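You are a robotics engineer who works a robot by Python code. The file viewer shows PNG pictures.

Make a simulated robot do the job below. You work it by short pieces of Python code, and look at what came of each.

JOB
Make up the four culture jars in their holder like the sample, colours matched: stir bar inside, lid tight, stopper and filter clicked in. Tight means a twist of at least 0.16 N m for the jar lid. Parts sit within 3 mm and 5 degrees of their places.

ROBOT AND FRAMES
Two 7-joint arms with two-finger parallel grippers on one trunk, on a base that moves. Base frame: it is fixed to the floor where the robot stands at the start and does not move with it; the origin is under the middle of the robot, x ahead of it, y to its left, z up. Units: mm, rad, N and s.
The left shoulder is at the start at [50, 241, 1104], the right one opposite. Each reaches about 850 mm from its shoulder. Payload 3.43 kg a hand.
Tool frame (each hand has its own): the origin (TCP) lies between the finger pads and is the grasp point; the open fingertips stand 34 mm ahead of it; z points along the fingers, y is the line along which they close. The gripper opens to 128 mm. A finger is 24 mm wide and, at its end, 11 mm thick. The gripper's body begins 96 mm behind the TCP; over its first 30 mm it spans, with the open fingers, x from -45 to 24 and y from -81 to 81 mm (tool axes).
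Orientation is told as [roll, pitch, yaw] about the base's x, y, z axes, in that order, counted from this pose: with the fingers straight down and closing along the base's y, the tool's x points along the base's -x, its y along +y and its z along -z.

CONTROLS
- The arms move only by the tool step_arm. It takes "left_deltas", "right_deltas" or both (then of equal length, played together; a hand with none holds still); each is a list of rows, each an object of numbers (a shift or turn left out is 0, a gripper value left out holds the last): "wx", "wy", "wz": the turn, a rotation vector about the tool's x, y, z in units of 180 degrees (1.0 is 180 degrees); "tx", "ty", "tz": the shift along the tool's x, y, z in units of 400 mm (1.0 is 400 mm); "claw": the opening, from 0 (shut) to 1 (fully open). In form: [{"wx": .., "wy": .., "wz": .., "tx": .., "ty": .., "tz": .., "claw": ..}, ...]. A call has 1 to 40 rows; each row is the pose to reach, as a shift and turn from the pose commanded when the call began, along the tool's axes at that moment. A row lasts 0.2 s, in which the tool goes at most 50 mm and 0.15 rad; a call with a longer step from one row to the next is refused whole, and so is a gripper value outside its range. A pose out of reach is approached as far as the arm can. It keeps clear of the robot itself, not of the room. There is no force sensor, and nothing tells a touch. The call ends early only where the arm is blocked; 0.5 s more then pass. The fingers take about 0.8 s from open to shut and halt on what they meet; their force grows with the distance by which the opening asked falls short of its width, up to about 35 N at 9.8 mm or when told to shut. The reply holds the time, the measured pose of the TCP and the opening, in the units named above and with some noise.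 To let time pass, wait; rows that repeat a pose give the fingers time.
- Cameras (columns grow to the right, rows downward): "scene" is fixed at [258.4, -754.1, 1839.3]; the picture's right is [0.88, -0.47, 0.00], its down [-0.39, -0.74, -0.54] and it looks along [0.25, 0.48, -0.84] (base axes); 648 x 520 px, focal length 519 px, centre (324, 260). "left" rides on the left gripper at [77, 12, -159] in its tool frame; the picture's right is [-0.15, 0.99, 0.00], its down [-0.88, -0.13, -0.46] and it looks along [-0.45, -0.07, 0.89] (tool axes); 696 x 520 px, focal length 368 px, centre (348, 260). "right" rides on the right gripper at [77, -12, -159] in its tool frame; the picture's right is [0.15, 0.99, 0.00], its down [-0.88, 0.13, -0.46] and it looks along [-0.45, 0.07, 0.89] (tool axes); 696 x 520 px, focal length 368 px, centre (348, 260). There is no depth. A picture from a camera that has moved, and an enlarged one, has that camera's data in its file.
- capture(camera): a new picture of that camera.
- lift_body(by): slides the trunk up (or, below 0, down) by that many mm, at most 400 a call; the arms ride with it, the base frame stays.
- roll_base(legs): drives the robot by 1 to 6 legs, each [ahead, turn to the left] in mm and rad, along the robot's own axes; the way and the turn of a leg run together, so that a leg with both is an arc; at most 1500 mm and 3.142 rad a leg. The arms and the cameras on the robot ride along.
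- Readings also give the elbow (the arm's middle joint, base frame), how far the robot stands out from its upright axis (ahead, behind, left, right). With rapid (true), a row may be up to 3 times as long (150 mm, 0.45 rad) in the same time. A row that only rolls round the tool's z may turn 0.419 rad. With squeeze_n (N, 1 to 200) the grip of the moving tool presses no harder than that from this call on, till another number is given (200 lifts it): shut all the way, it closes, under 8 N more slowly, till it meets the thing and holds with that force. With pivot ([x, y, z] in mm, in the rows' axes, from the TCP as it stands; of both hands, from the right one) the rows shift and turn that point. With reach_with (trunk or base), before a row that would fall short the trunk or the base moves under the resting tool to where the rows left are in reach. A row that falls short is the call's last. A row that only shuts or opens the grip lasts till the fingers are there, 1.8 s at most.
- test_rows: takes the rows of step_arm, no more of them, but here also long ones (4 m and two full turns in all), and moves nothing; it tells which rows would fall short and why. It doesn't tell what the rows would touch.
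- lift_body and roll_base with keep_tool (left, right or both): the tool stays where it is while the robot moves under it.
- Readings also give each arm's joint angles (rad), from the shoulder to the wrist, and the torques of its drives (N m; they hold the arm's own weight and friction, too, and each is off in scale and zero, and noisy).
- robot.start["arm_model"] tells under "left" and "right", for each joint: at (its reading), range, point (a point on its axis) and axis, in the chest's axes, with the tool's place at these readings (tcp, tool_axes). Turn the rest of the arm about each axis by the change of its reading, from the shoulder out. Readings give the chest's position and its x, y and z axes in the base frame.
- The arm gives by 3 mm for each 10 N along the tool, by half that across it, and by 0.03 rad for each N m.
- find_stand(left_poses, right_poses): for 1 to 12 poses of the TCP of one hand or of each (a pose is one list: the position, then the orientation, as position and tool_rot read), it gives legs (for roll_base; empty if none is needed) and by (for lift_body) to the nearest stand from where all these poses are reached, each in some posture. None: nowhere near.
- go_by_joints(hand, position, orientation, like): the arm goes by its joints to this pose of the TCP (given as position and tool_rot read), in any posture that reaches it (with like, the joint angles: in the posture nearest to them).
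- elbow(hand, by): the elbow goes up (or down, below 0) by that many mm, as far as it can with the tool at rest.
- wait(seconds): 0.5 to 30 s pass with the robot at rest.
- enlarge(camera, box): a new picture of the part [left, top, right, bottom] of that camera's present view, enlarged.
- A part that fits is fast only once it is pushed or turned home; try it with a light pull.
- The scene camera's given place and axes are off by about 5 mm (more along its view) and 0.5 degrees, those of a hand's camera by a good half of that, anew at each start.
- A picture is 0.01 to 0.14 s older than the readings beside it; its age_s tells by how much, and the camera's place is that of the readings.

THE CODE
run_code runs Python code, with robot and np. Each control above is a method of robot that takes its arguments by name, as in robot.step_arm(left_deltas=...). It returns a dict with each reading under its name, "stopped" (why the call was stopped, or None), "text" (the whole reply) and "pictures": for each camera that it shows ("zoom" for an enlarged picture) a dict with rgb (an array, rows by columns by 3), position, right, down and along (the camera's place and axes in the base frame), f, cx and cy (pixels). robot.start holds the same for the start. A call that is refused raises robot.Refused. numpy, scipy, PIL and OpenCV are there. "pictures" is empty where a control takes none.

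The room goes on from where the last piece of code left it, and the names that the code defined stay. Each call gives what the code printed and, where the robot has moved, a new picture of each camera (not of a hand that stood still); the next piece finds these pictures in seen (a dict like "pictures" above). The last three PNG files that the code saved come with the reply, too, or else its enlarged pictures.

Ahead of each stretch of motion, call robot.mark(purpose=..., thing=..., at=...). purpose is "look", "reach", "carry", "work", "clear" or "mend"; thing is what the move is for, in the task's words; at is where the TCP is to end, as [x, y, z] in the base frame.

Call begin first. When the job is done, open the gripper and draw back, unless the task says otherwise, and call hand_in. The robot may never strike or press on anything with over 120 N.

Request:
begin()

```text
The code runs in /workdir/runs/start0.
clock: 0.0
left_position: [371.6, -43.0, 1103.1]
left_tool_rot: [-0.001, -0.001, 0.003]
left_opening: 127.9
left_joint angles: [1.962, 0.038, -1.262, 1.422, -1.208, 1.925, -1.63]
left_joint torques: [12.11, 2.0, 5.47, -1.45, 0.0, -0.01, -0.04]
left_elbow: [332.9, 233.5, 1229.7]
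right_position: [289.7, -331.8, 1097.7]
right_tool_rot: [-0.001, 0.0, -0.001]
right_opening: 127.8
right_joint angles: [-0.01, 2.016, 0.623, 2.077, -0.867, 1.817, -2.395]
right_joint torques: [4.38, 7.22, 4.67, -3.65, 0.02, 0.07, 0.0]
right_elbow: [69.7, -514.9, 1244.1]
trunk travel left (down, up): [-275.0, 126.0]
robot x, y, heading: [-0.7, 0.2, -0.0]
stands out: [415.0, 280.0, 299.0, 589.0]
chest position: [0.7, 0.4, 1103.3]
chest axes: [[1.0, 0.0, 0.0], [0.0, 1.0, 0.0], [0.0, 0.0, 1.0]]
at 0 s; pictures: scene, right, left
```

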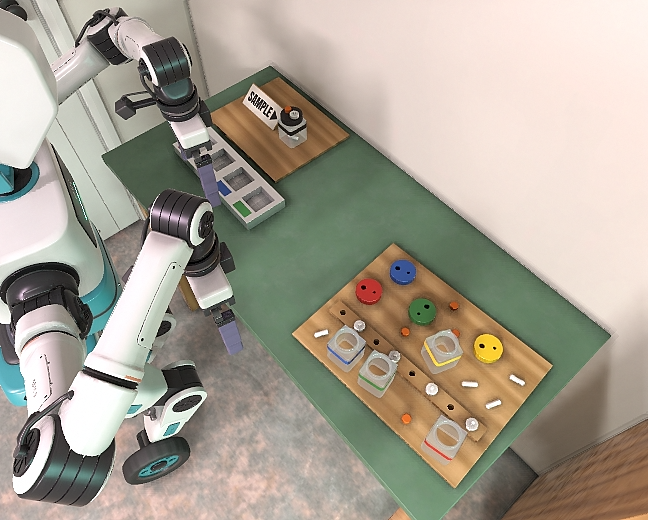

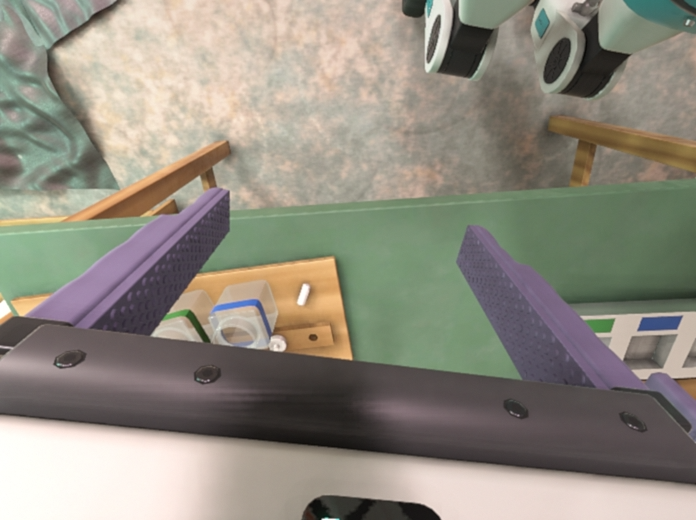

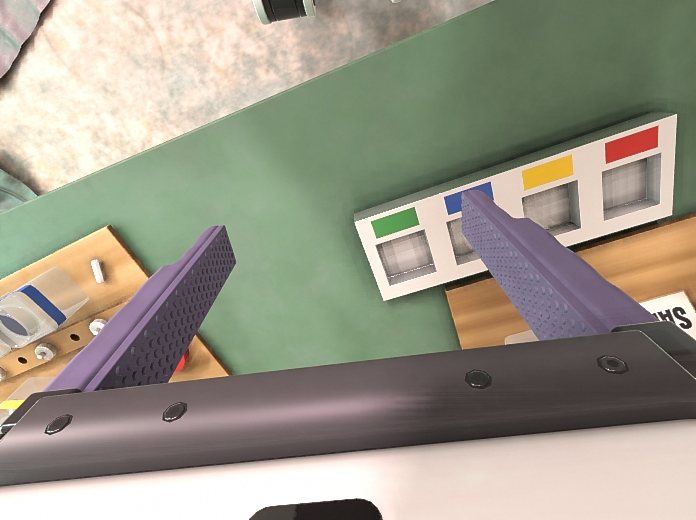

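```python
from PIL import Image
import json
print(robot.start.keys())
print(json.dumps(robot.start['arm_model'],default=lambda x: np.array(x).tolist()))
for k,p in robot.start['pictures'].items():
    print(k,{a:b for a,b in p.items() if a!='rgb'})
def zoom(cam,box,name):
    r=robot.enlarge(camera=cam,box=box)
    p=r['pictures']['zoom']
    Image.fromarray(p['rgb']).save(name)
    print(name,p['rgb'].shape,{a:b for a,b in p.items() if a!='rgb'})
    return p
z1=zoom('scene',[285,230,565,495],'z1.png')
z2=zoom('scene',[240,80,330,160],'z2.png')
z3=zoom('scene',[160,70,360,240],'z3.png')
```

```text
dict_keys(['stopped', 'text', 'clock', 'left_position', 'left_tool_rot', 'left_opening', 'left_joint angles', 'left_joint torques', 'left_elbow', 'right_position', 'right_tool_rot', 'right_opening', 'right_joint angles', 'right_joint torques', 'right_elbow', 'trunk travel left (down, up)', 'robot x, y, heading', 'stands out', 'chest position', 'chest axes', 'pictures', 'arm_model'])
{"left": {"at": [1.9614, 0.03875, -1.26257, 1.42192, -1.20812, 1.92562, -1.63031], "range": [[-1.15192, 2.96706], [-0.40143, 2.56563], [-2.56563, 2.56563], [0.03491, 2.51327], [-2.86234, 2.86234], [-2.00713, 2.00713], [-3.00197, 3.00197]], "point": [[50.0, 176.7, 0.0], [50.0, 241.1, 0.0], [135.9, 244.8, 35.4], [334.8, 234.1, 123.8], [358.8, 147.9, 163.9], [370.3, -43.0, 234.8], [370.3, -43.1, 179.8]], "axis": [[0.0, -1.0, 0.0], [-0.3807, 0.0, 0.9247], [-0.924, -0.0388, -0.3804], [0.3737, -0.3031, -0.8766], [-0.0566, 0.9359, -0.3477], [0.9982, 0.0604, -0.0001], [0.0001, 0.0004, 1.0]], "slides": [false, false, false, false, false, false, false], "tcp": [370.3, -43.1, -1.2], "tool_axes": [[-1.0, -0.0009, 0.0001], [-0.0009, 1.0, -0.0004], [-0.0001, -0.0004, -1.0]]}, "right": {"at": [-0.01012, 2.01516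, 0.62273, 2.07781, -0.86708, 1.81724, -2.39477], "range": [[-1.15192, 2.96706], [-0.40143, 2.56563], [-2.56563, 2.56563], [0.03491, 2.51327], [-2.86234, 2.86234], [-2.00713, 2.00713], [-3.00197, 3.00197]], "point": [[50.0, -176.8, 0.0], [50.0, -241.2, 0.0], [50.4, -325.1, 40.0], [67.7, -516.0, 143.6], [144.1, -466.2, 179.7], [289.5, -332.1, 229.5], [289.5, -332.1, 174.5]], "axis": [[0.0, -1.0, 0.0], [-0.9999, 0.0, 0.0102], [0.0044, -0.9029, 0.4299], [-0.5758, 0.3492, 0.7393], [0.7126, 0.6576, 0.2444], [-0.6781, 0.7349, -0.0002], [0.0005, 0.0002, -1.0]], "slides": [false, false, false, false, false, false, false], "tcp": [289.6, -332.0, -6.5], "tool_axes": [[-1.0, 0.0016, -0.0005], [0.0016, 1.0, 0.0002], [0.0005, 0.0002, -1.0]]}}
scene {'position': array([ 258.4, -754.1, 1839.3]), 'right': array([ 0.8838, -0.4678,  0.    ]), 'down': array([-0.3941, -0.7446, -0.5387]), 'along': array([ 0.252 ,  0.4761, -0.8425]), 'f': 519.4, 'cx': 324.0, 'cy': 260.0, 'age_s': 0.106}
right {'position': array([ 211.9, -343.5, 1257.2]), 'right': array([-1.452e-01,  9.894e-01,  8.000e-04]), 'down': array([0.8805, 0.1288, 0.4562]), 'along': array([ 0.4512,  0.067 , -0.8899]), 'f': 367.9, 'cx': 348.0, 'cy': 260.0, 'age_s': 0.049}
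left {'position': array([ 293.9,  -30.6, 1261.4]), 'right': array([1.459e-01, 9.893e-01, 1.000e-04]), 'down': array([ 0.8806, -0.1299,  0.4557]), 'along': array([ 0.4509, -0.0663, -0.8901]), 'f': 367.9, 'cx': 348.0, 'cy': 260.0, 'age_s': 0.048}
z1.png (520, 648, 3) {'position': array([ 258.4, -754.1, 1839.3]), 'right': array([ 0.8838, -0.4678,  0.    ]), 'down': array([-0.3941, -0.7446, -0.5387]), 'along': array([ 0.252 ,  0.4761, -0.8425]), 'f': 1019.1, 'cx': 125.8, 'cy': 58.9, 'age_s': 0.106}
z2.png (520, 648, 3) {'position': array([ 258.4, -754.1, 1839.3]), 'right': array([ 0.8838, -0.4678,  0.    ]), 'down': array([-0.3941, -0.7446, -0.5387]), 'along': array([ 0.252 ,  0.4761, -0.8425]), 'f': 3375.9, 'cx': 577.5, 'cy': 1170.0, 'age_s': 0.106}
z3.png (520, 648, 3) {'position': array([ 258.4, -754.1, 1839.3]), 'right': array([ 0.8838, -0.4678,  0.    ]), 'down': array([-0.3941, -0.7446, -0.5387]), 'along': array([ 0.252 ,  0.4761, -0.8425]), 'f': 1588.6, 'cx': 519.8, 'cy': 581.2, 'age_s': 0.106}
at 0 s; pictures: z1.png, z2.png, z3.png
```

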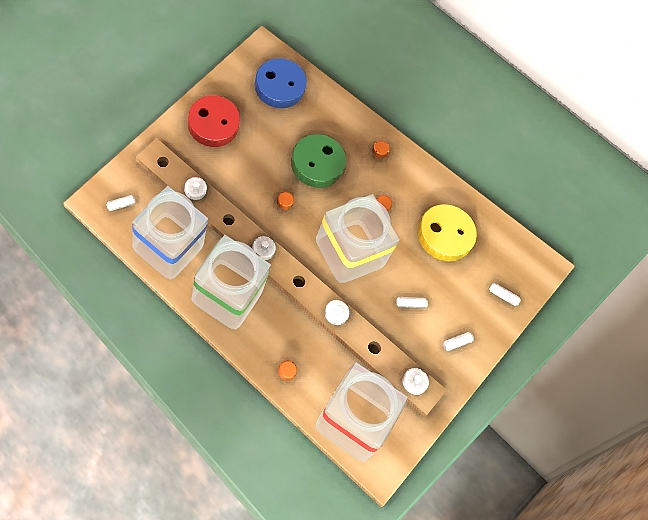

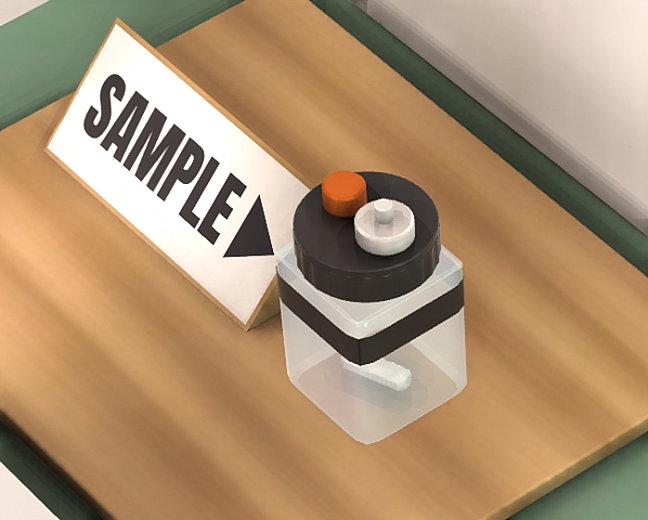

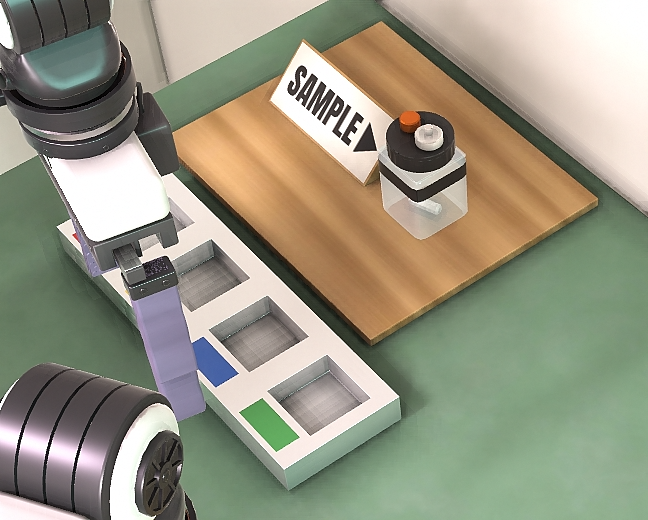

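```python
z4=zoom('scene',[305,290,413,398],'z4.png')
z5=zoom('scene',[400,360,508,468],'z5.png')
z6=zoom('scene',[350,250,468,350],'z6.png')
```

```text
z4.png (520, 648, 3) {'position': array([ 258.4, -754.1, 1839.3]), 'right': array([ 0.8838, -0.4678,  0.    ]), 'down': array([-0.3941, -0.7446, -0.5387]), 'along': array([ 0.252 ,  0.4761, -0.8425]), 'f': 2500.6, 'cx': 155.5, 'cy': -144.4, 'age_s': 0.106}
z5.png (520, 648, 3) {'position': array([ 258.4, -754.1, 1839.3]), 'right': array([ 0.8838, -0.4678,  0.    ]), 'down': array([-0.3941, -0.7446, -0.5387]), 'along': array([ 0.252 ,  0.4761, -0.8425]), 'f': 2500.6, 'cx': -301.9, 'cy': -481.5, 'age_s': 0.106}
z6.png (520, 648, 3) {'position': array([ 258.4, -754.1, 1839.3]), 'right': array([ 0.8838, -0.4678,  0.    ]), 'down': array([-0.3941, -0.7446, -0.5387]), 'along': array([ 0.252 ,  0.4761, -0.8425]), 'f': 2700.7, 'cx': -118.0, 'cy': 52.0, 'age_s': 0.106}
at 0 s; pictures: z4.png, z5.png, z6.png
```

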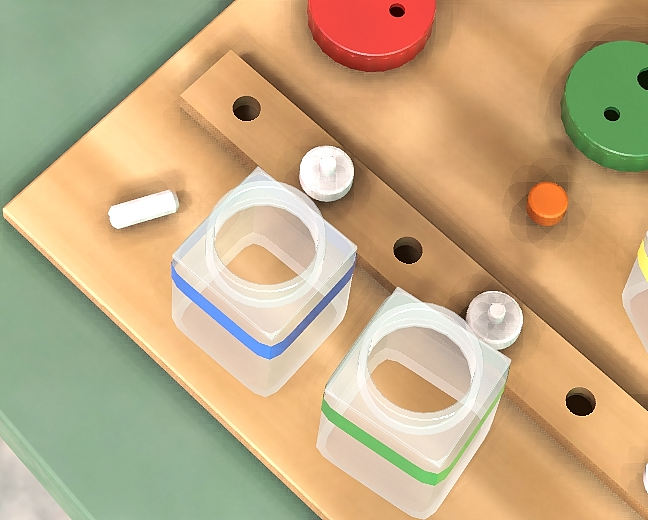

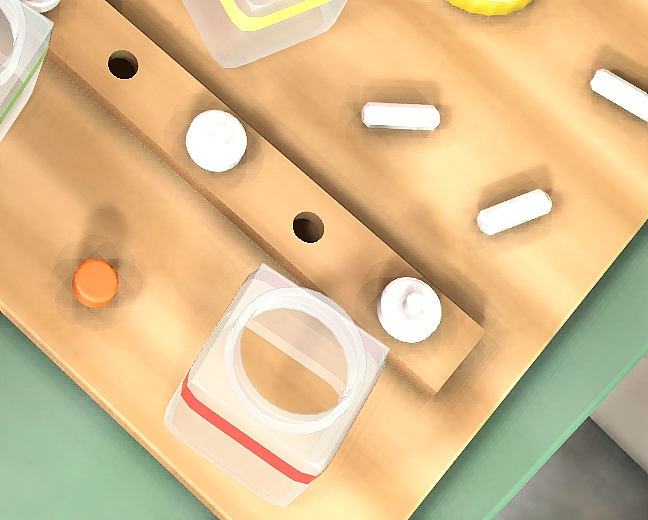

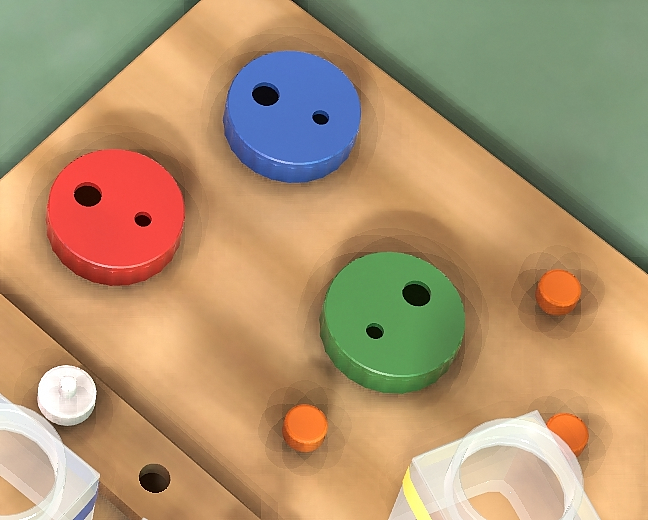

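```python
z7=zoom('right',[150,240,370,380],'z7.png')
z8=zoom('left',[0,210,200,410],'z8.png')
z9=zoom('left',[340,90,696,350],'z9.png')
```

```text
z7.png (520, 696, 3) {'position': array([ 211.9, -343.5, 1257.2]), 'right': array([-1.452e-01,  9.894e-01,  8.000e-04]), 'down': array([0.8805, 0.1288, 0.4562]), 'along': array([ 0.4512,  0.067 , -0.8899]), 'f': 1163.8, 'cx': 626.4, 'cy': 101.8, 'age_s': 0.049}
z8.png (520, 696, 3) {'position': array([ 293.9,  -30.6, 1261.4]), 'right': array([1.459e-01, 9.893e-01, 1.000e-04]), 'down': array([ 0.8806, -0.1299,  0.4557]), 'along': array([ 0.4509, -0.0663, -0.8901]), 'f': 956.5, 'cx': 904.8, 'cy': 130.0, 'age_s': 0.048}
z9.png (520, 696, 3) {'position': array([ 293.9,  -30.6, 1261.4]), 'right': array([1.459e-01, 9.893e-01, 1.000e-04]), 'down': array([ 0.8806, -0.1299,  0.4557]), 'along': array([ 0.4509, -0.0663, -0.8901]), 'f': 719.2, 'cx': 15.6, 'cy': 338.2, 'age_s': 0.048}
at 0 s; pictures: z7.png, z8.png, z9.png
```

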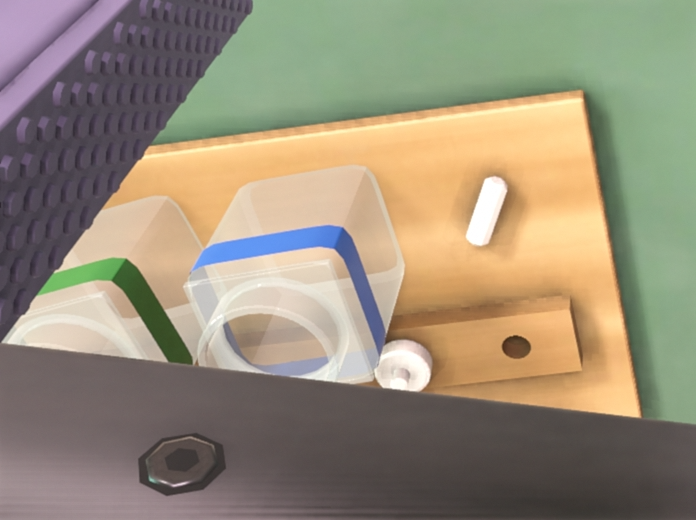

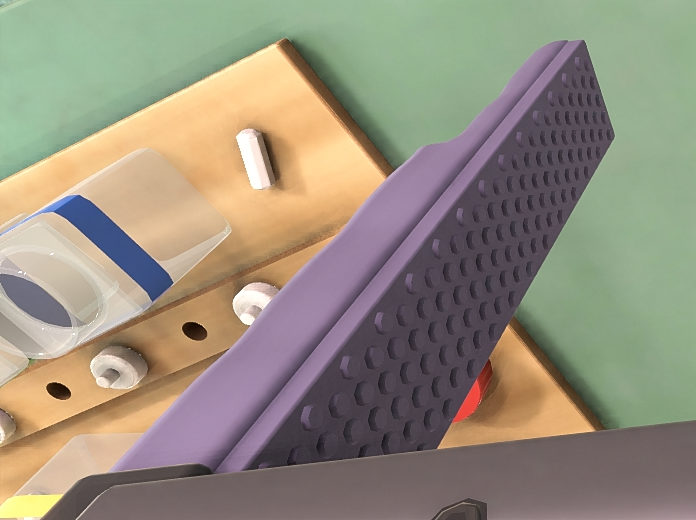

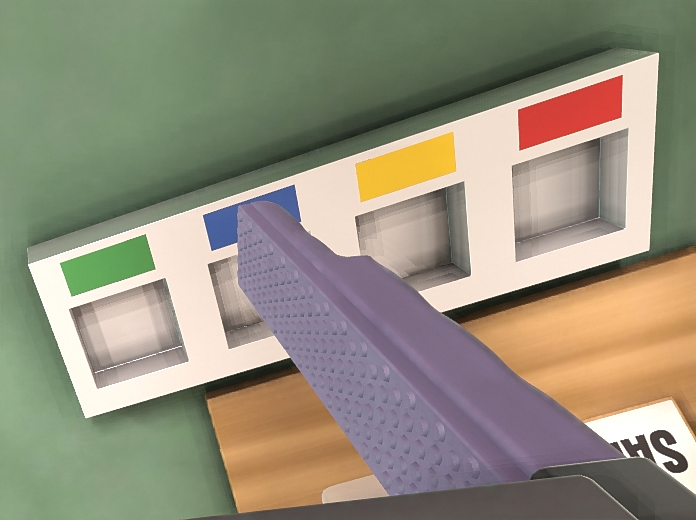

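```python
np.set_printoptions(precision=1,suppress=True,linewidth=160)
def ray(p,uv):
    d=np.array(p['along'])+(uv[0]-p['cx'])/p['f']*np.array(p['right'])+(uv[1]-p['cy'])/p['f']*np.array(p['down'])
    return np.array(p['position'],float),d/np.linalg.norm(d)
def onz(p,uv,z):
    o,d=ray(p,uv); return o+d*(z-o[2])/d[2]
def proj(p,X):
    v=np.array(X,float)-np.array(p['position']); a=v@np.array(p['along'])
    return np.stack([p['cx']+p['f']*(v@np.array(p['right']))/a,p['cy']+p['f']*(v@np.array(p['down']))/a],-1)
def tri(*obs):
    A=np.zeros((3,3));b=np.zeros(3);rs=[]
    for p,uv in obs:
        o,d=ray(p,uv);M=np.eye(3)-np.outer(d,d);A+=M;b+=M@o;rs.append((o,M))
    X=np.linalg.solve(A,b)
    return X,[round(float(np.linalg.norm(M@(X-o))),1) for o,M in rs]
print('tray corner',tri((z4,(4,210)),(z7,(582,92)),(z8,(283,40))))
print('tray corner hands',tri((z7,(582,92)),(z8,(283,40))))
print('bar',tri((z4,(143,209)),(z7,(487,211)),(z8,(254,159))))
print('bar hands',tri((z7,(487,211)),(z8,(254,159))))
print('hole1',tri((z4,(246,108)),(z7,(516,346))))
print('hole2',tri((z4,(407,250)),(z8,(194,331))))
print('hole3',tri((z4,(580,401)),(z8,(58,391))))
print('filt1 top',tri((z4,(328,162)),(z7,(399,382)),(z8,(246,317))))
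print('filt2 top',tri((z4,(497,310)),(z8,(102,381))))
print('blue jar mouth',tri((z4,(266,237)),(z7,(273,340)),(z8,(45,291))))
print('holder corner near right top',tri((z3,(285,471)),(z9,(29,263))))
print('holder corner far right top',tri((z3,(400,398)),(z9,(86,418))))
print('holder corner near left top',tri((z3,(57,228)),(z9,(658,54))))
print('green label',tri((z3,(269,424)),(z9,(109,265))))
print('sample board corner',tri((z3,(371,338)),(z9,(207,398))))
```

```text
tray corner (array([ 410.7, -330.1,  861.3]), [0.8, 0.9, 0.6])
tray corner hands (array([ 411.7, -330.9,  859.6]), [0.1, 0.1])
bar (array([ 461.4, -361.1,  872.4]), [1.1, 0.8, 0.6])
bar hands (array([ 462.4, -361.4,  871.7]), [0.3, 0.3])
hole1 (array([ 519.5, -343.6,  880.9]), [0.2, 0.2])
hole2 (array([ 548. , -430.8,  877.7]), [0.6, 0.6])
hole3 (array([ 574.9, -519.5,  878.3]), [0.1, 0.1])
filt1 top (array([ 534.5, -387.2,  892.7]), [0.5, 0.9, 0.6])
filt2 top (array([ 561.4, -475.5,  893.1]), [0.0, 0.0])
blue jar mouth (array([ 482.4, -423.2,  937.4]), [2.6, 3.3, 2.4])
holder corner near right top (array([437. , -44.9, 884.2]), [2.2, 2.2])
holder corner far right top (array([541.8, -24.3, 888. ]), [2.2, 2.2])
holder corner near left top (array([368.6, 259.1, 901.1]), [4.1, 4.1])
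green label (array([443.1,  -1.2, 888.2]), [2.2, 2.2])
sample board corner (array([551.5,  54.5, 870.4]), [0.6, 0.6])
at 0 s; pictures: none, as the robot has not moved
```

```python
S=robot.start['pictures']['scene']
for n,uv in dict(tNL=(102,155),tFL=(273,64),tFR=(611,335),tE1=(400,505),tE2=(240,311),tE3=(437,519)).items(): print(n,onz(S,uv,857))
for n,uv in dict(NL=(65,204),FL=(262,27),FR=(574,265),NR=(383,505)).items(): print('tray',n,onz(z1,uv,866))
P={}
for n,uv,z in [('lidB',(281,80),882),('lidR',(214,118),882),('lidG',(319,158),882),('lidY',(448,229),882),
 ('st1',(286,199),890),('st2',(381,147),890),('st3',(385,202),890),('st4',(288,369),890),
 ('f1',(196,187),890),('f2',(264,246),890),('f3',(337,312),890),('f4',(416,381),890),
 ('b1',(120,203),871),('b2',(412,302),871),('b3',(458,341),871),('b4',(505,294),871),
 ('jB',(170,213),940),('jG',(234,264),940),('jY',(362,220),940),('jR',(370,397),940)]:
    P[n]=onz(z1,uv,z);print(n,P[n])
for n,uv in dict(G=(128,333),B=(265,296),Y=(420,247),R=(570,193)).items(): print('pocket',n,onz(z9,uv,885))
print('sample',onz(z2,(367,220),955))
print(onz(z3,(285,471),885),onz(z3,(400,398),885),onz(z3,(57,228),885))
print(onz(z9,(29,263),885),onz(z9,(86,418),885),onz(z9,(658,54),885),onz(z9,(649,249),885))
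R0=robot.start['pictures']['right'];L0=robot.start['pictures']['left']
print('edge R',[onz(R0,uv,857) for uv in [(0,229),(232,213),(690,181)]])
print('edge L',[onz(L0,uv,857) for uv in [(0,214),(495,2)]])
print('wheels',[onz(R0,uv,60) for uv in [(455,75),(575,95)]], onz(S,(157,462),80))
print('legs',[onz(R0,uv,0) for uv in [(228,148),(552,123)]])
```

```text
tNL [196.7 352.7 857. ]
tFL [740.8 479.9 857. ]
tFR [ 987.9 -636.6  857. ]
tE1 [ 433.5 -703.6  857. ]
tE2 [ 335.6 -229.   857. ]
tE3 [ 477.4 -751.4  857. ]
tray NL [ 410.  -332.7  866. ]
tray FL [ 709.3 -239.1  866. ]
tray FR [ 832.3 -631.6  866. ]
tray NR [ 531.5 -725.1  866. ]
lidB [ 682.8 -317.4  882. ]
lidR [ 593.3 -324.1  882. ]
lidG [ 666.2 -417.1  882. ]
lidY [ 736.5 -544.7  882. ]
st1 [ 607.2 -443.2  890. ]
st2 [ 727.4 -439.6  890. ]
st3 [ 694.2 -493.   890. ]
st4 [ 515.7 -589.   890. ]
f1 [ 533.1 -388.8  890. ]
f2 [ 560.4 -475.8  890. ]
f3 [ 586.4 -565.2  890. ]
f4 [ 613.8 -653.3  890. ]
b1 [ 460.  -360.4  871. ]
b2 [ 663.5 -587.5  871. ]
b3 [ 679.3 -639.4  871. ]
b4 [ 749.1 -623.6  871. ]
jB [ 483. -420.  940.]
jG [ 510.5 -492.5  940. ]
jY [ 640.9 -511.8  940. ]
jR [ 551.7 -651.1  940. ]
pocket G [490.8   7.  885. ]
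pocket B [478.6  86.2 885. ]
pocket Y [461.2 170.5 885. ]
pocket R [441.7 246.3 885. ]
sample [652.3 160.8 955. ]
[434.7 -46.6 885. ] [540.6 -23.7 885. ] [366.9 273.1 885. ]
[439.  -44.4 885. ] [546.3 -23.4 885. ] [375.9 275.  885. ] [480.9 295.9 885. ]
edge R [array([ 433.5, -722.4,  857. ]), array([ 374.1, -453.8,  857. ]), array([263.4,  45.3, 857. ])]
edge L [array([ 380.5, -451.5,  857. ]), array([257.7, 109.8, 857. ])]
wheels [array([175.7, -33.3,  60. ]), array([175.5, 334.7,  60. ])] [ -51.7 -190.6   80. ]
legs [array([ 493.5, -703.8,    0. ]), array([262.7, 330.2,   0. ])]
at 0 s; pictures: none, as the robot has not moved
```

```python
poses=[[442,246,960,0,0,0.2],[491,7,960,0,0,0.2],[736,-545,905,0,0,0.0],[614,-653,915,0,0,0],[749,-624,905,0,0,0],[727,-440,905,0,0,0],[460,-360,905,0,0,0],[552,-651,950,0,0,0]]
try:
    r=robot.find_stand(right_poses=poses);print(r['text'])
except Exception as e: print('E',e)
try:
    r=robot.find_stand(right_poses=poses[:4]+poses[5:]);print(r['text'])
except Exception as e: print('E',e)
za=zoom('scene',[0,130,330,520],'za.png')
zb=zoom('right',[380,0,696,230],'zb.png')
```

```text
legs: None
by: None
legs: [[0.0, -1.107], [167.7, 0.0], [0.0, 2.154]]
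by: -100.0
za.png (520, 648, 3) {'position': array([ 258.4, -754.1, 1839.3]), 'right': array([ 0.9, -0.5,  0. ]), 'down': array([-0.4, -0.7, -0.5]), 'along': array([ 0.3,  0.5, -0.8]), 'f': 692.5, 'cx': 432.0, 'cy': 173.3, 'age_s': 0.106}
zb.png (520, 696, 3) {'position': array([ 211.9, -343.5, 1257.2]), 'right': array([-0.1,  1. ,  0. ]), 'down': array([0.9, 0.1, 0.5]), 'along': array([ 0.5,  0.1, -0.9]), 'f': 810.3, 'cx': -70.5, 'cy': 572.7, 'age_s': 0.049}
at 0 s; pictures: scene, za.png, zb.png
```

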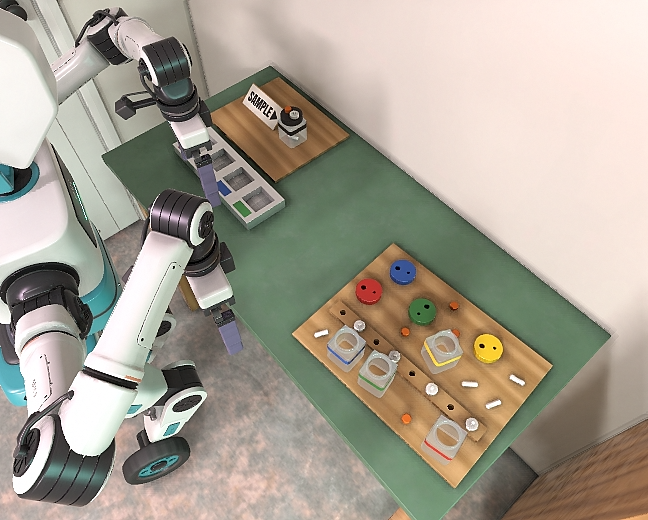

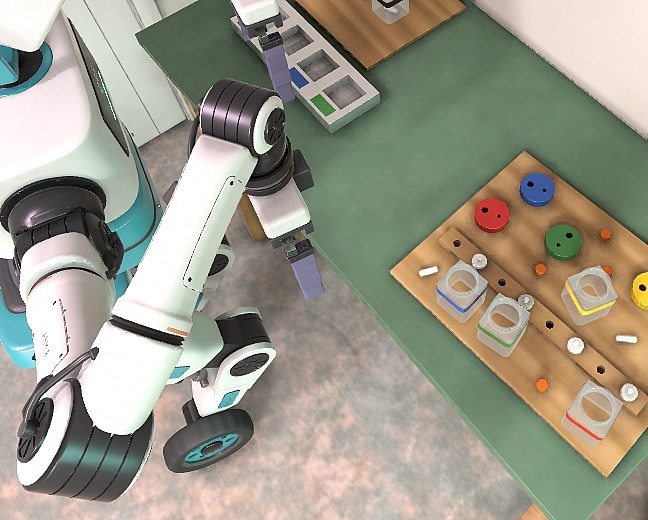

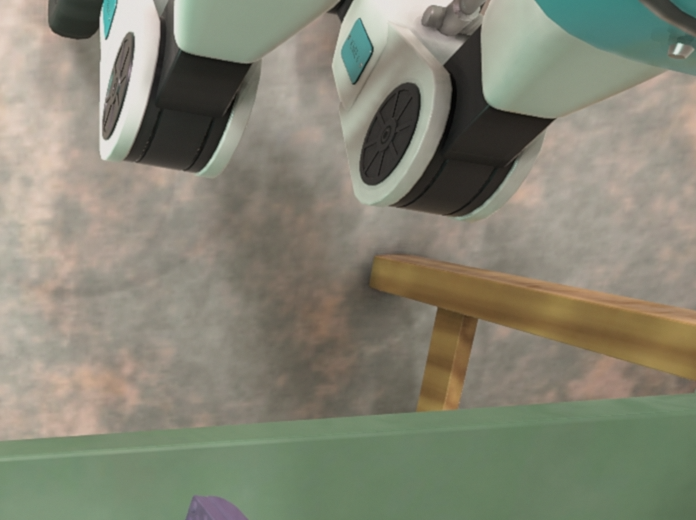

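```python
import cv2, pickle
def Z(cam,c,k=6,save=None):
    W,H=(648,520) if cam=='scene' else (696,520)
    w,h=W/k,H/k
    l=min(max(c[0]-w/2,0),W-w);t=min(max(c[1]-h/2,0),H-h)
    r=robot.enlarge(camera=cam,box=[int(round(l)),int(round(t)),int(round(l+w)),int(round(t+h))])
    p=r['pictures']['zoom']
    if save: Image.fromarray(p['rgb']).save(save)
    return p
def crop(p,c,half,k):
    # upscale a part of a picture, keeping the camera data right
    if np.isscalar(half): half=(half,half)
    l=int(round(c[0]-half[0]));t=int(round(c[1]-half[1]))
    M=np.array([[k,0,-l*k+(k-1)/2],[0,k,-t*k+(k-1)/2]],float)
    q=dict(p);q['rgb']=cv2.warpAffine(p['rgb'],M,(int(2*half[0]*k),int(2*half[1]*k)),flags=cv2.INTER_CUBIC)
    q['f']=p['f']*k;q['cx']=(p['cx']-l)*k;q['cy']=(p['cy']-t)*k
    return q
def sv(p,name,grid=0):
    im=p['rgb'].copy() if isinstance(p,dict) else p.copy()
    if grid:
        for x in range(0,im.shape[1],grid):
            cv2.line(im,(x,0),(x,6),(255,0,255),1);cv2.putText(im,str(x),(x+1,16),0,0.35,(255,0,255),1)
        for y in range(0,im.shape[0],grid):
            cv2.line(im,(0,y),(6,y),(255,0,255),1);cv2.putText(im,str(y),(8,y+4),0,0.35,(255,0,255),1)
    Image.fromarray(im).save(name)
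S0={}
for n,c in dict(a=(345,340),b=(385,375),c=(440,345),d=(445,430),e=(385,280),f=(440,305),g=(495,370),h=(490,400),i=(415,400),sample=(285,120),hold=(245,195),hold2=(215,160),nr=(450,465),fr=(530,365),fl=(395,260),nl=(320,330)).items():
    S0[n]=Z('scene',c)
R00=dict(jar=Z('right',(240,320)),bar=Z('right',(305,300)),hold=Z('right',(640,335)),fa=Z('right',(215,215)),fb=Z('right',(480,250)))
L00=dict(jar=Z('left',(50,305)),bar=Z('left',(85,265)),rack=Z('left',(55,350)),g=Z('left',(405,245)),y=Z('left',(550,195)),r=Z('left',(630,165)),fa=Z('left',(215,255)),fb=Z('left',(480,215)))
sv(crop(S0['sample'],(365,300),(150,160),3),'a.png',100)
sv(L00['jar'],'b.png',100)
sv(L00['rack'],'c.png',100)
print(S0['sample']['f'],L00['jar']['f'])
```

```text
3116.2 2207.3
at 0 s; pictures: a.png, b.png, c.png
```

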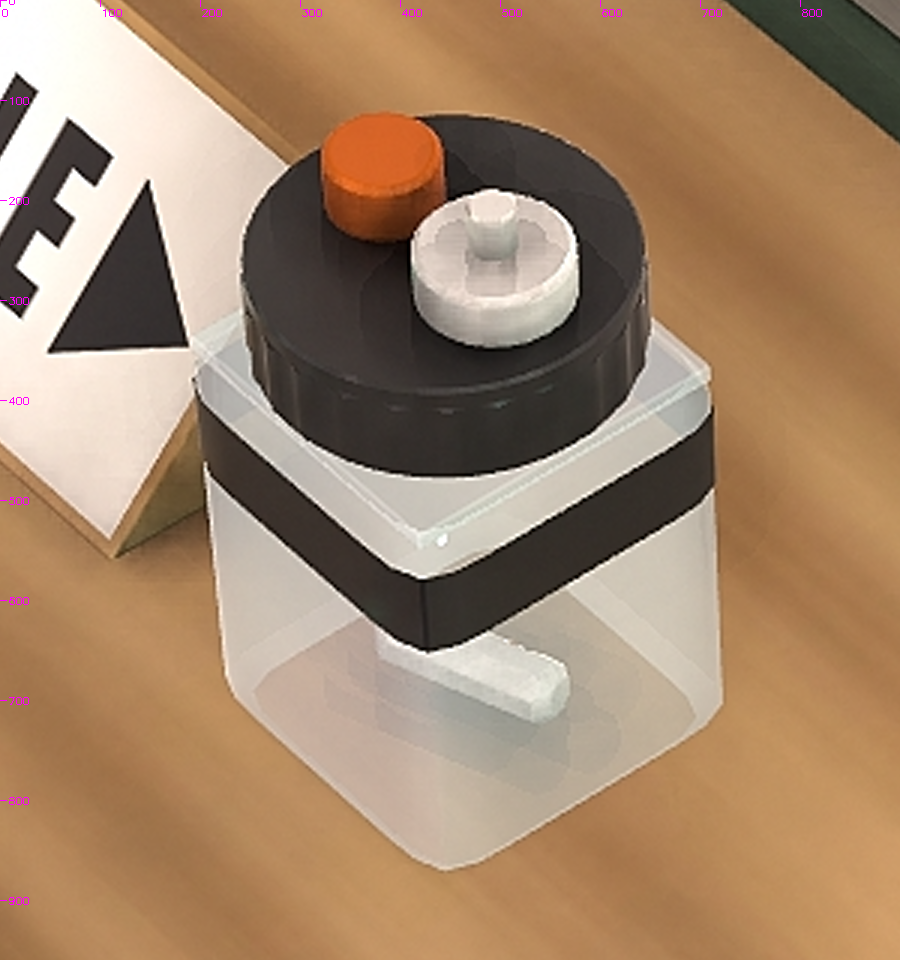

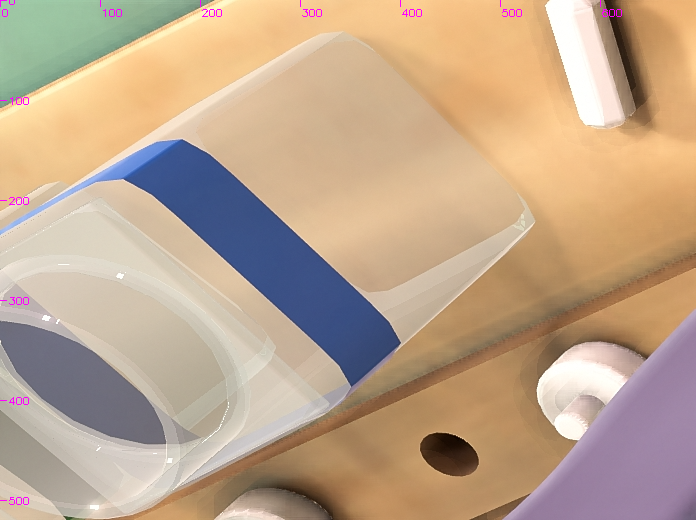

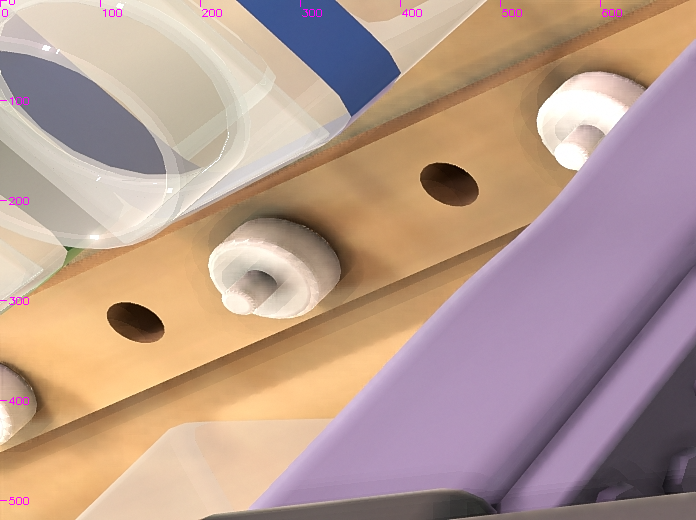

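```python
from scipy.spatial.transform import Rotation as Rot
from scipy.optimize import least_squares
import time
RD=np.diag([-1.,1,-1]); D=np.pi/180
def Rof(rpy): return Rot.from_euler('xyz',rpy).as_matrix()@RD
def rpyof(R): return Rot.from_matrix(R@RD).as_euler('xyz')
def Rz(a): return Rot.from_euler('z',a).as_matrix()
def Ry(a): return Rot.from_euler('y',a).as_matrix()
def Rx(a): return Rot.from_euler('x',a).as_matrix()
def down(yaw,tilt=0):
    # tilt>0: fingers lean to the hand's front (away from the camera side)
    return Rz(yaw)@Ry(-tilt)@RD
AM={h:{k:np.array(v,float) for k,v in robot.start['arm_model'][h].items()} for h in ('left','right')}
def fk(h,q,full=False):
    m=AM[h];R=np.eye(3);t=np.zeros(3);pts=[];axs=[]
    for i in range(7):
        a=m['axis'][i]/np.linalg.norm(m['axis'][i]);p=m['point'][i]
        pts.append(R@p+t);axs.append(R@a)
        Ri=Rot.from_rotvec(a*(q[i]-m['at'][i])).as_matrix()
        t=t+R@(p-Ri@p);R=R@Ri
    Rt=R@m['tool_axes'].T;pt=R@m['tcp']+t
    return (pt,Rt,np.array(pts),np.array(axs)) if full else (pt,Rt)
def ik(h,p,R,q0,w=None,qref=None):
    m=AM[h];lo,hi=m['range'][:,0]+0.02,m['range'][:,1]-0.02
    qref=np.array(q0,float) if qref is None else np.array(qref,float)
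    w=np.ones(7)*0.05 if w is None else np.array(w)
    def res(q):
        pt,Rt=fk(h,q)
        return np.r_[(pt-p),300*Rot.from_matrix(Rt@R.T).as_rotvec(),w*(q-qref)]
    s=least_squares(res,np.clip(q0,lo+1e-3,hi-1e-3),bounds=(lo,hi))
    return s.x,np.linalg.norm(s.fun[:6])
def tochest(p,R,st):
    Rb=Rz(st[2]);return Rb.T@(np.array(p,float)-np.array([st[0],st[1],st[3]])),Rb.T@R
np.set_printoptions(precision=2)
for st in [(38,-122,38*D,1103)]:
    print('shoulder',np.array(st[:2])+(Rz(st[2])@[50,-241,0])[:2])
    for n,p,yaw in [('R',(442,246,935),11),('Rhi',(442,246,1010),11),('Rlid',(442,246,950),11),('G',(491,7,935),11),('b1',(460,-360,900),11),('jB',(483,-420,935),11),('jR',(552,-651,935),11),('f4',(614,-653,915),11),('lidY',(736,-545,900),11),('b3',(679,-639,900),11),('b4',(749,-624,900),11),('st2',(727,-440,915),11)]:
        pc,Rc=tochest(p,down(yaw*D),st)
        best=None
        for q0 in ([1.6,0.8,1.5,1.4,1.5,1.6,0],[1.6,0.8,-1.5,1.4,-1.5,1.6,0],[1.6,0.8,1.5,1.4,-1.5,1.6,0],[1.6,0.8,-1.5,1.4,1.5,1.6,0]):
            q,e=ik('right',pc,Rc,q0,w=[1,0.01,0.05,0.01,0.05,0.01,0.01])
            el=fk('right',q,True)[2][3]
            if el[1]<pc[1] or True:
                if best is None or e<best[1]-0.05: best=(q,e,el)
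        print(n,best[0],round(best[1],1),best[2])
```

```text
shoulder [ 225.77 -281.13]
R [ 1.6  -0.12 -1.34  0.83 -1.7   1.76 -1.73] 0.0 [ 355.24 -185.75   14.1 ]
Rhi [ 1.63 -0.23 -0.96  0.69 -2.02  1.99 -1.83] 0.0 [ 346.69 -154.35   29.61]
Rlid [ 1.6  -0.13 -1.27  0.82 -1.76  1.81 -1.74] 0.0 [ 354.34 -181.38   15.72]
G [ 1.6   0.74 -1.39  1.86 -1.49  1.76 -1.54] 0.0 [ 292.46 -434.96   10.72]
b1 [ 1.6  -0.19  1.44  2.43  1.45  1.63  1.37] 0.0 [ 357.82 -201.68   11.53]
jB [1.6  0.07 1.33 2.25 1.39 1.74 1.28] 0.0 [ 357.49 -282.54   13.85]
jR [1.6  0.85 1.35 1.37 1.59 1.77 1.4 ] 0.0 [ 240.46 -486.3     9.95]
f4 [1.6  0.89 1.41 1.11 1.62 1.71 1.62] 0.0 [ 230.62 -493.69    8.63]
lidY [1.6  0.74 1.46 0.82 1.62 1.66 2.05] 0.0 [ 265.75 -464.42    8.75]
b3 [1.6  0.94 1.44 0.79 1.64 1.66 1.88] 0.0 [ 215.44 -503.92    7.59]
b4 [1.7  1.18 1.4  0.13 1.62 1.6  2.3 ] 11.9 [ 149.76 -534.84   16.56]
st2 [1.6  0.39 1.44 1.19 1.59 1.7  2.04] 0.0 [ 329.06 -377.04   10.99]
at 0 s; pictures: none, as the robot has not moved
```

```python
def rows_from(p0,R0_,poses):
    out=[]
    for ps in poses:
        p,R=ps[0],ps[1]
        t=R0_.T@(np.array(p,float)-p0)/400; w=Rot.from_matrix(R0_.T@R).as_rotvec()/np.pi
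        d=dict(tx=float(t[0]),ty=float(t[1]),tz=float(t[2]),wx=float(w[0]),wy=float(w[1]),wz=float(w[2]))
        if len(ps)>2 and ps[2] is not None: d['claw']=float(np.clip(ps[2]/128.,0,1))
        out.append(d)
    return out
def reading(h,n=8):
    ps=[];Rs=[];os_=[];tq=[];qs=[]
    for i in range(n):
        r=robot.capture(camera=h)
        ps.append(r[h+'_position']);Rs.append(Rof(r[h+'_tool_rot']));os_.append(r[h+'_opening']);tq.append(r[h+'_joint torques']);qs.append(r[h+'_joint angles'])
    return dict(p=np.mean(ps,0),R=Rot.from_matrix(Rs).mean().as_matrix(),o=np.mean(os_),tq=np.mean(tq,0),q=np.mean(qs,0),sp=np.std(ps,0),stq=np.std(tq,0),r=r)
t0=time.time()
try:
    m=reading('right');print(m['p'],m['sp'],rpyof(m['R'])/D,m['tq'],m['stq'],time.time()-t0, m['r']['clock'])
except Exception as e:
    print('E',e);r=robot.capture(camera='right');print(r.keys(),r['text'])
st=(38,-122,38*D,0)
def emu(p,yaw,tilt=0):
    return tochest(p,down(yaw*D,tilt*D),st)
p0=np.array(robot.start['right_position']);Rr=Rof(robot.start['right_tool_rot'])
seq=[emu((483,-420,1010),-70),emu((483,-420,935),-70),emu((483,-420,1010),-70),emu((442,246,1010),-79),emu((442,246,935),-79),emu((442,246,1010),-79),emu((552,-651,1010),-90),emu((552,-651,935),-90),emu((552,-651,1010),-90),emu((460,-360,1000),-60),emu((460,-360,900),-60),emu((460,-360,1000),-60),emu((736,-545,1000),-20),emu((736,-545,900),-20)]
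print(robot.test_rows(right_deltas=rows_from(p0,Rr,seq))['text'])
```

```text
E 'right_position'
dict_keys(['stopped', 'text', 'taken', 'pictures']) taken
right hand would fall short: row 4, 5, 6, 7, 8, 9, 10, 12, 13 (row 4: joint 1, 2 at its end (1 is at the shoulder); short by 203.0 mm and 0.052 rad; another posture of the arm reaches the last pose; with reach_with the robot looks for a place from which the rows are in reach)
at 0 s; pictures: scene
```

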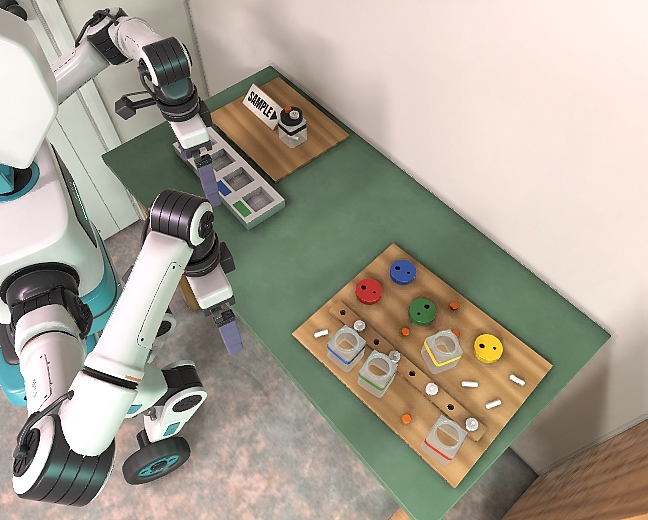

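```python
for i in range(3):
    p=robot.capture(camera='right')['pictures']['right'];print(p['position'],np.round(p['along'],4).tolist())
ca=crop(S0['a'],(335,305),(160,160),3);sv(ca,'a.png',100)
cb=crop(S0['b'],(275,250),(160,170),3);sv(cb,'b.png',100)
cc=crop(S0['c'],(335,290),(160,160),3);sv(cc,'c.png',100)
```

```text
[ 211.9 -343.5 1257.2] [0.4512, 0.067, -0.8899]
[ 211.9 -343.5 1257.2] [0.4512, 0.067, -0.8899]
[ 211.9 -343.5 1257.2] [0.4512, 0.067, -0.8899]
at 0 s; pictures: a.png, b.png, c.png
```

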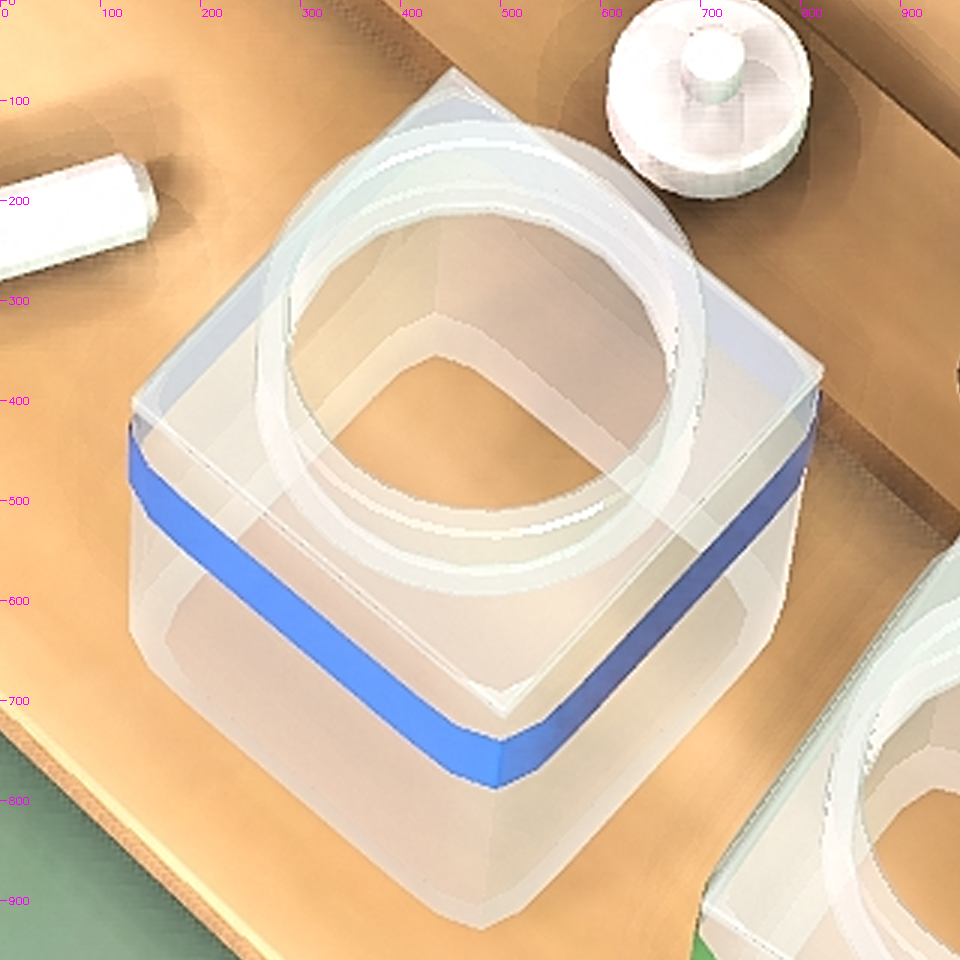

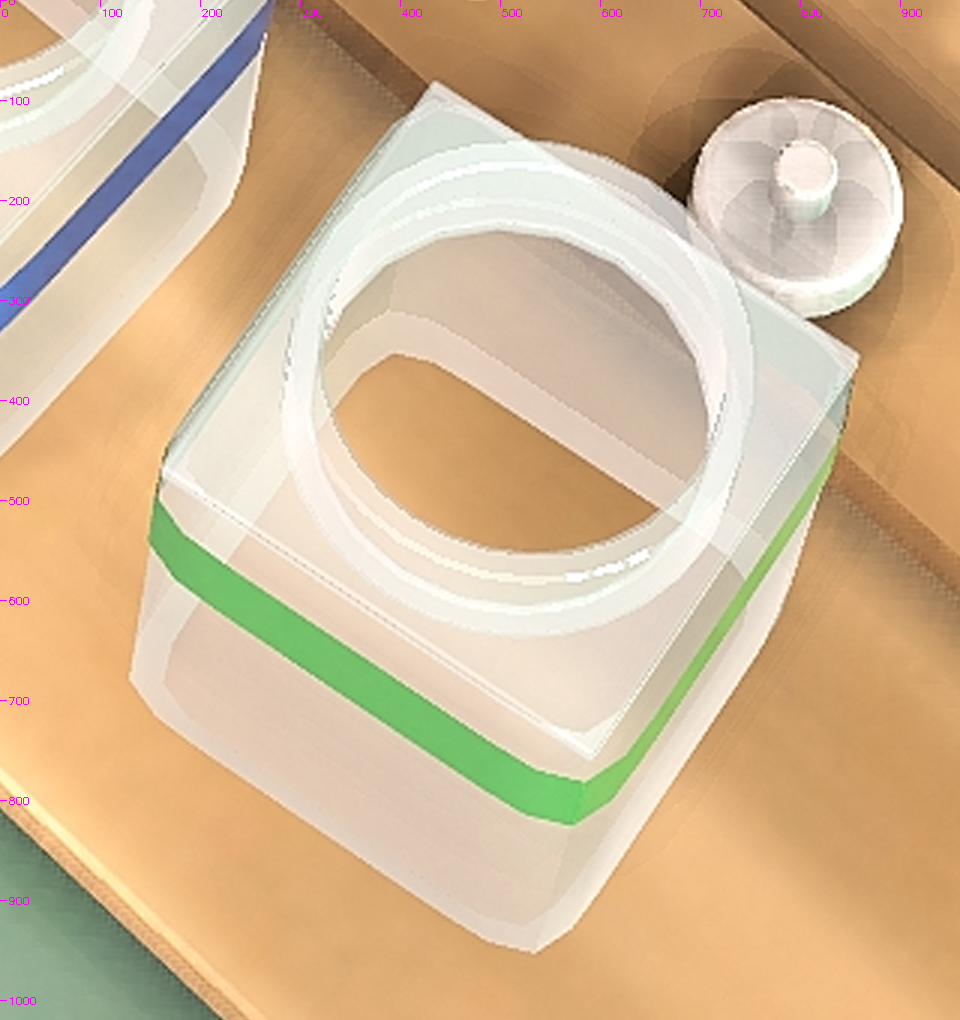

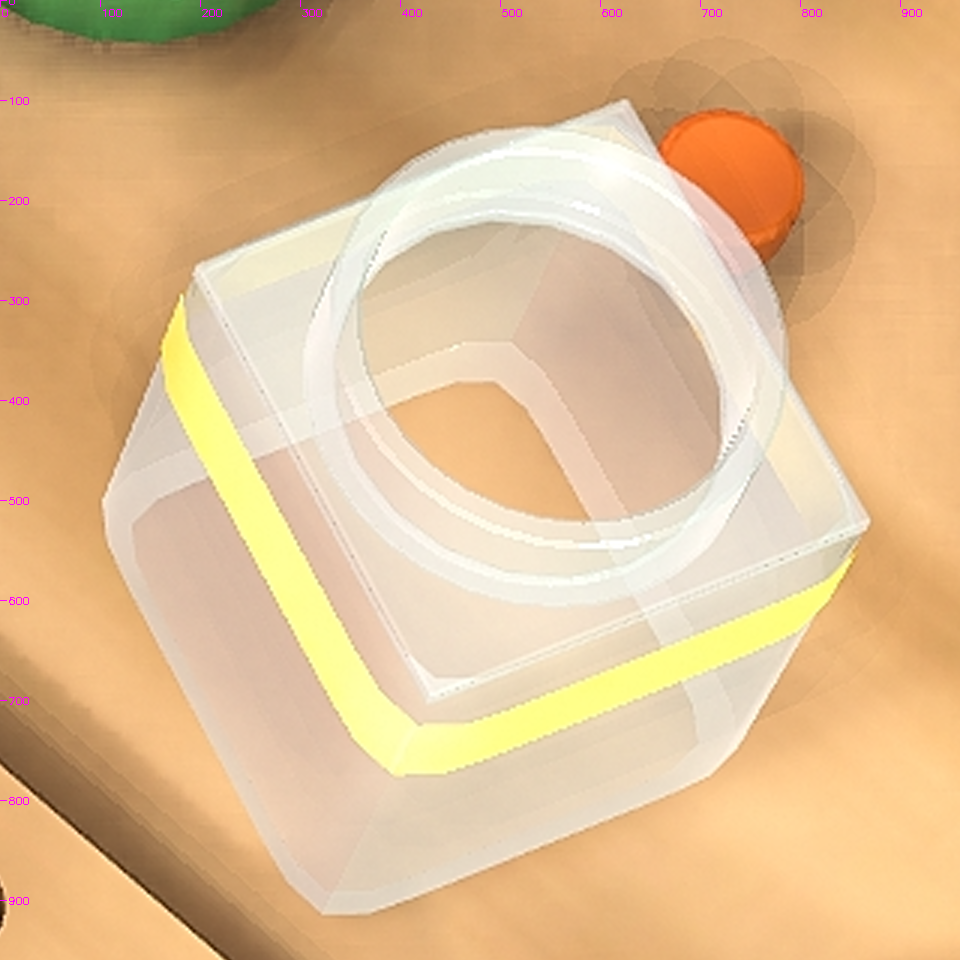

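```python
cd=crop(S0['d'],(325,300),(160,170),3);sv(cd,'a.png',100)
ce=crop(S0['hold'],(340,260),(250,230),2);sv(ce,'b.png',100)
cg=crop(L00['g'],(348,260),(348,260),1.5);sv(cg,'c.png',100)
def sq(p,uvs,z):
    X=np.array([onz(p,u,z) for u in uvs]);c=X.mean(0)
    e=np.roll(X,-1,0)-X;L=np.linalg.norm(e,axis=1);a=np.arctan2(e[:,1],e[:,0])
    am=np.angle(np.exp(4j*a).mean())/4
    return c,L,am/D
print('B',sq(ca,[(453,67),(825,372),(503,712),(131,401)],926))
print('G',sq(cb,[(434,81),(860,356),(595,755),(162,466)],926))
print('Y',sq(cc,[(627,98),(871,520),(432,697),(194,266)],926))
```

```text
B (array([ 483.12, -421.59,  926.  ]), array([52.2 , 51.47, 51.56, 51.94]), np.float64(19.780671445965062))
G (array([ 510.24, -493.52,  926.  ]), array([51.87, 51.55, 52.03, 51.58]), np.float64(26.613918096184758))
Y (array([ 643.74, -513.29,  926.  ]), array([51.75, 51.82, 51.85, 52.11]), np.float64(-5.982505754371505))
at 0 s; pictures: a.png, b.png, c.png
```

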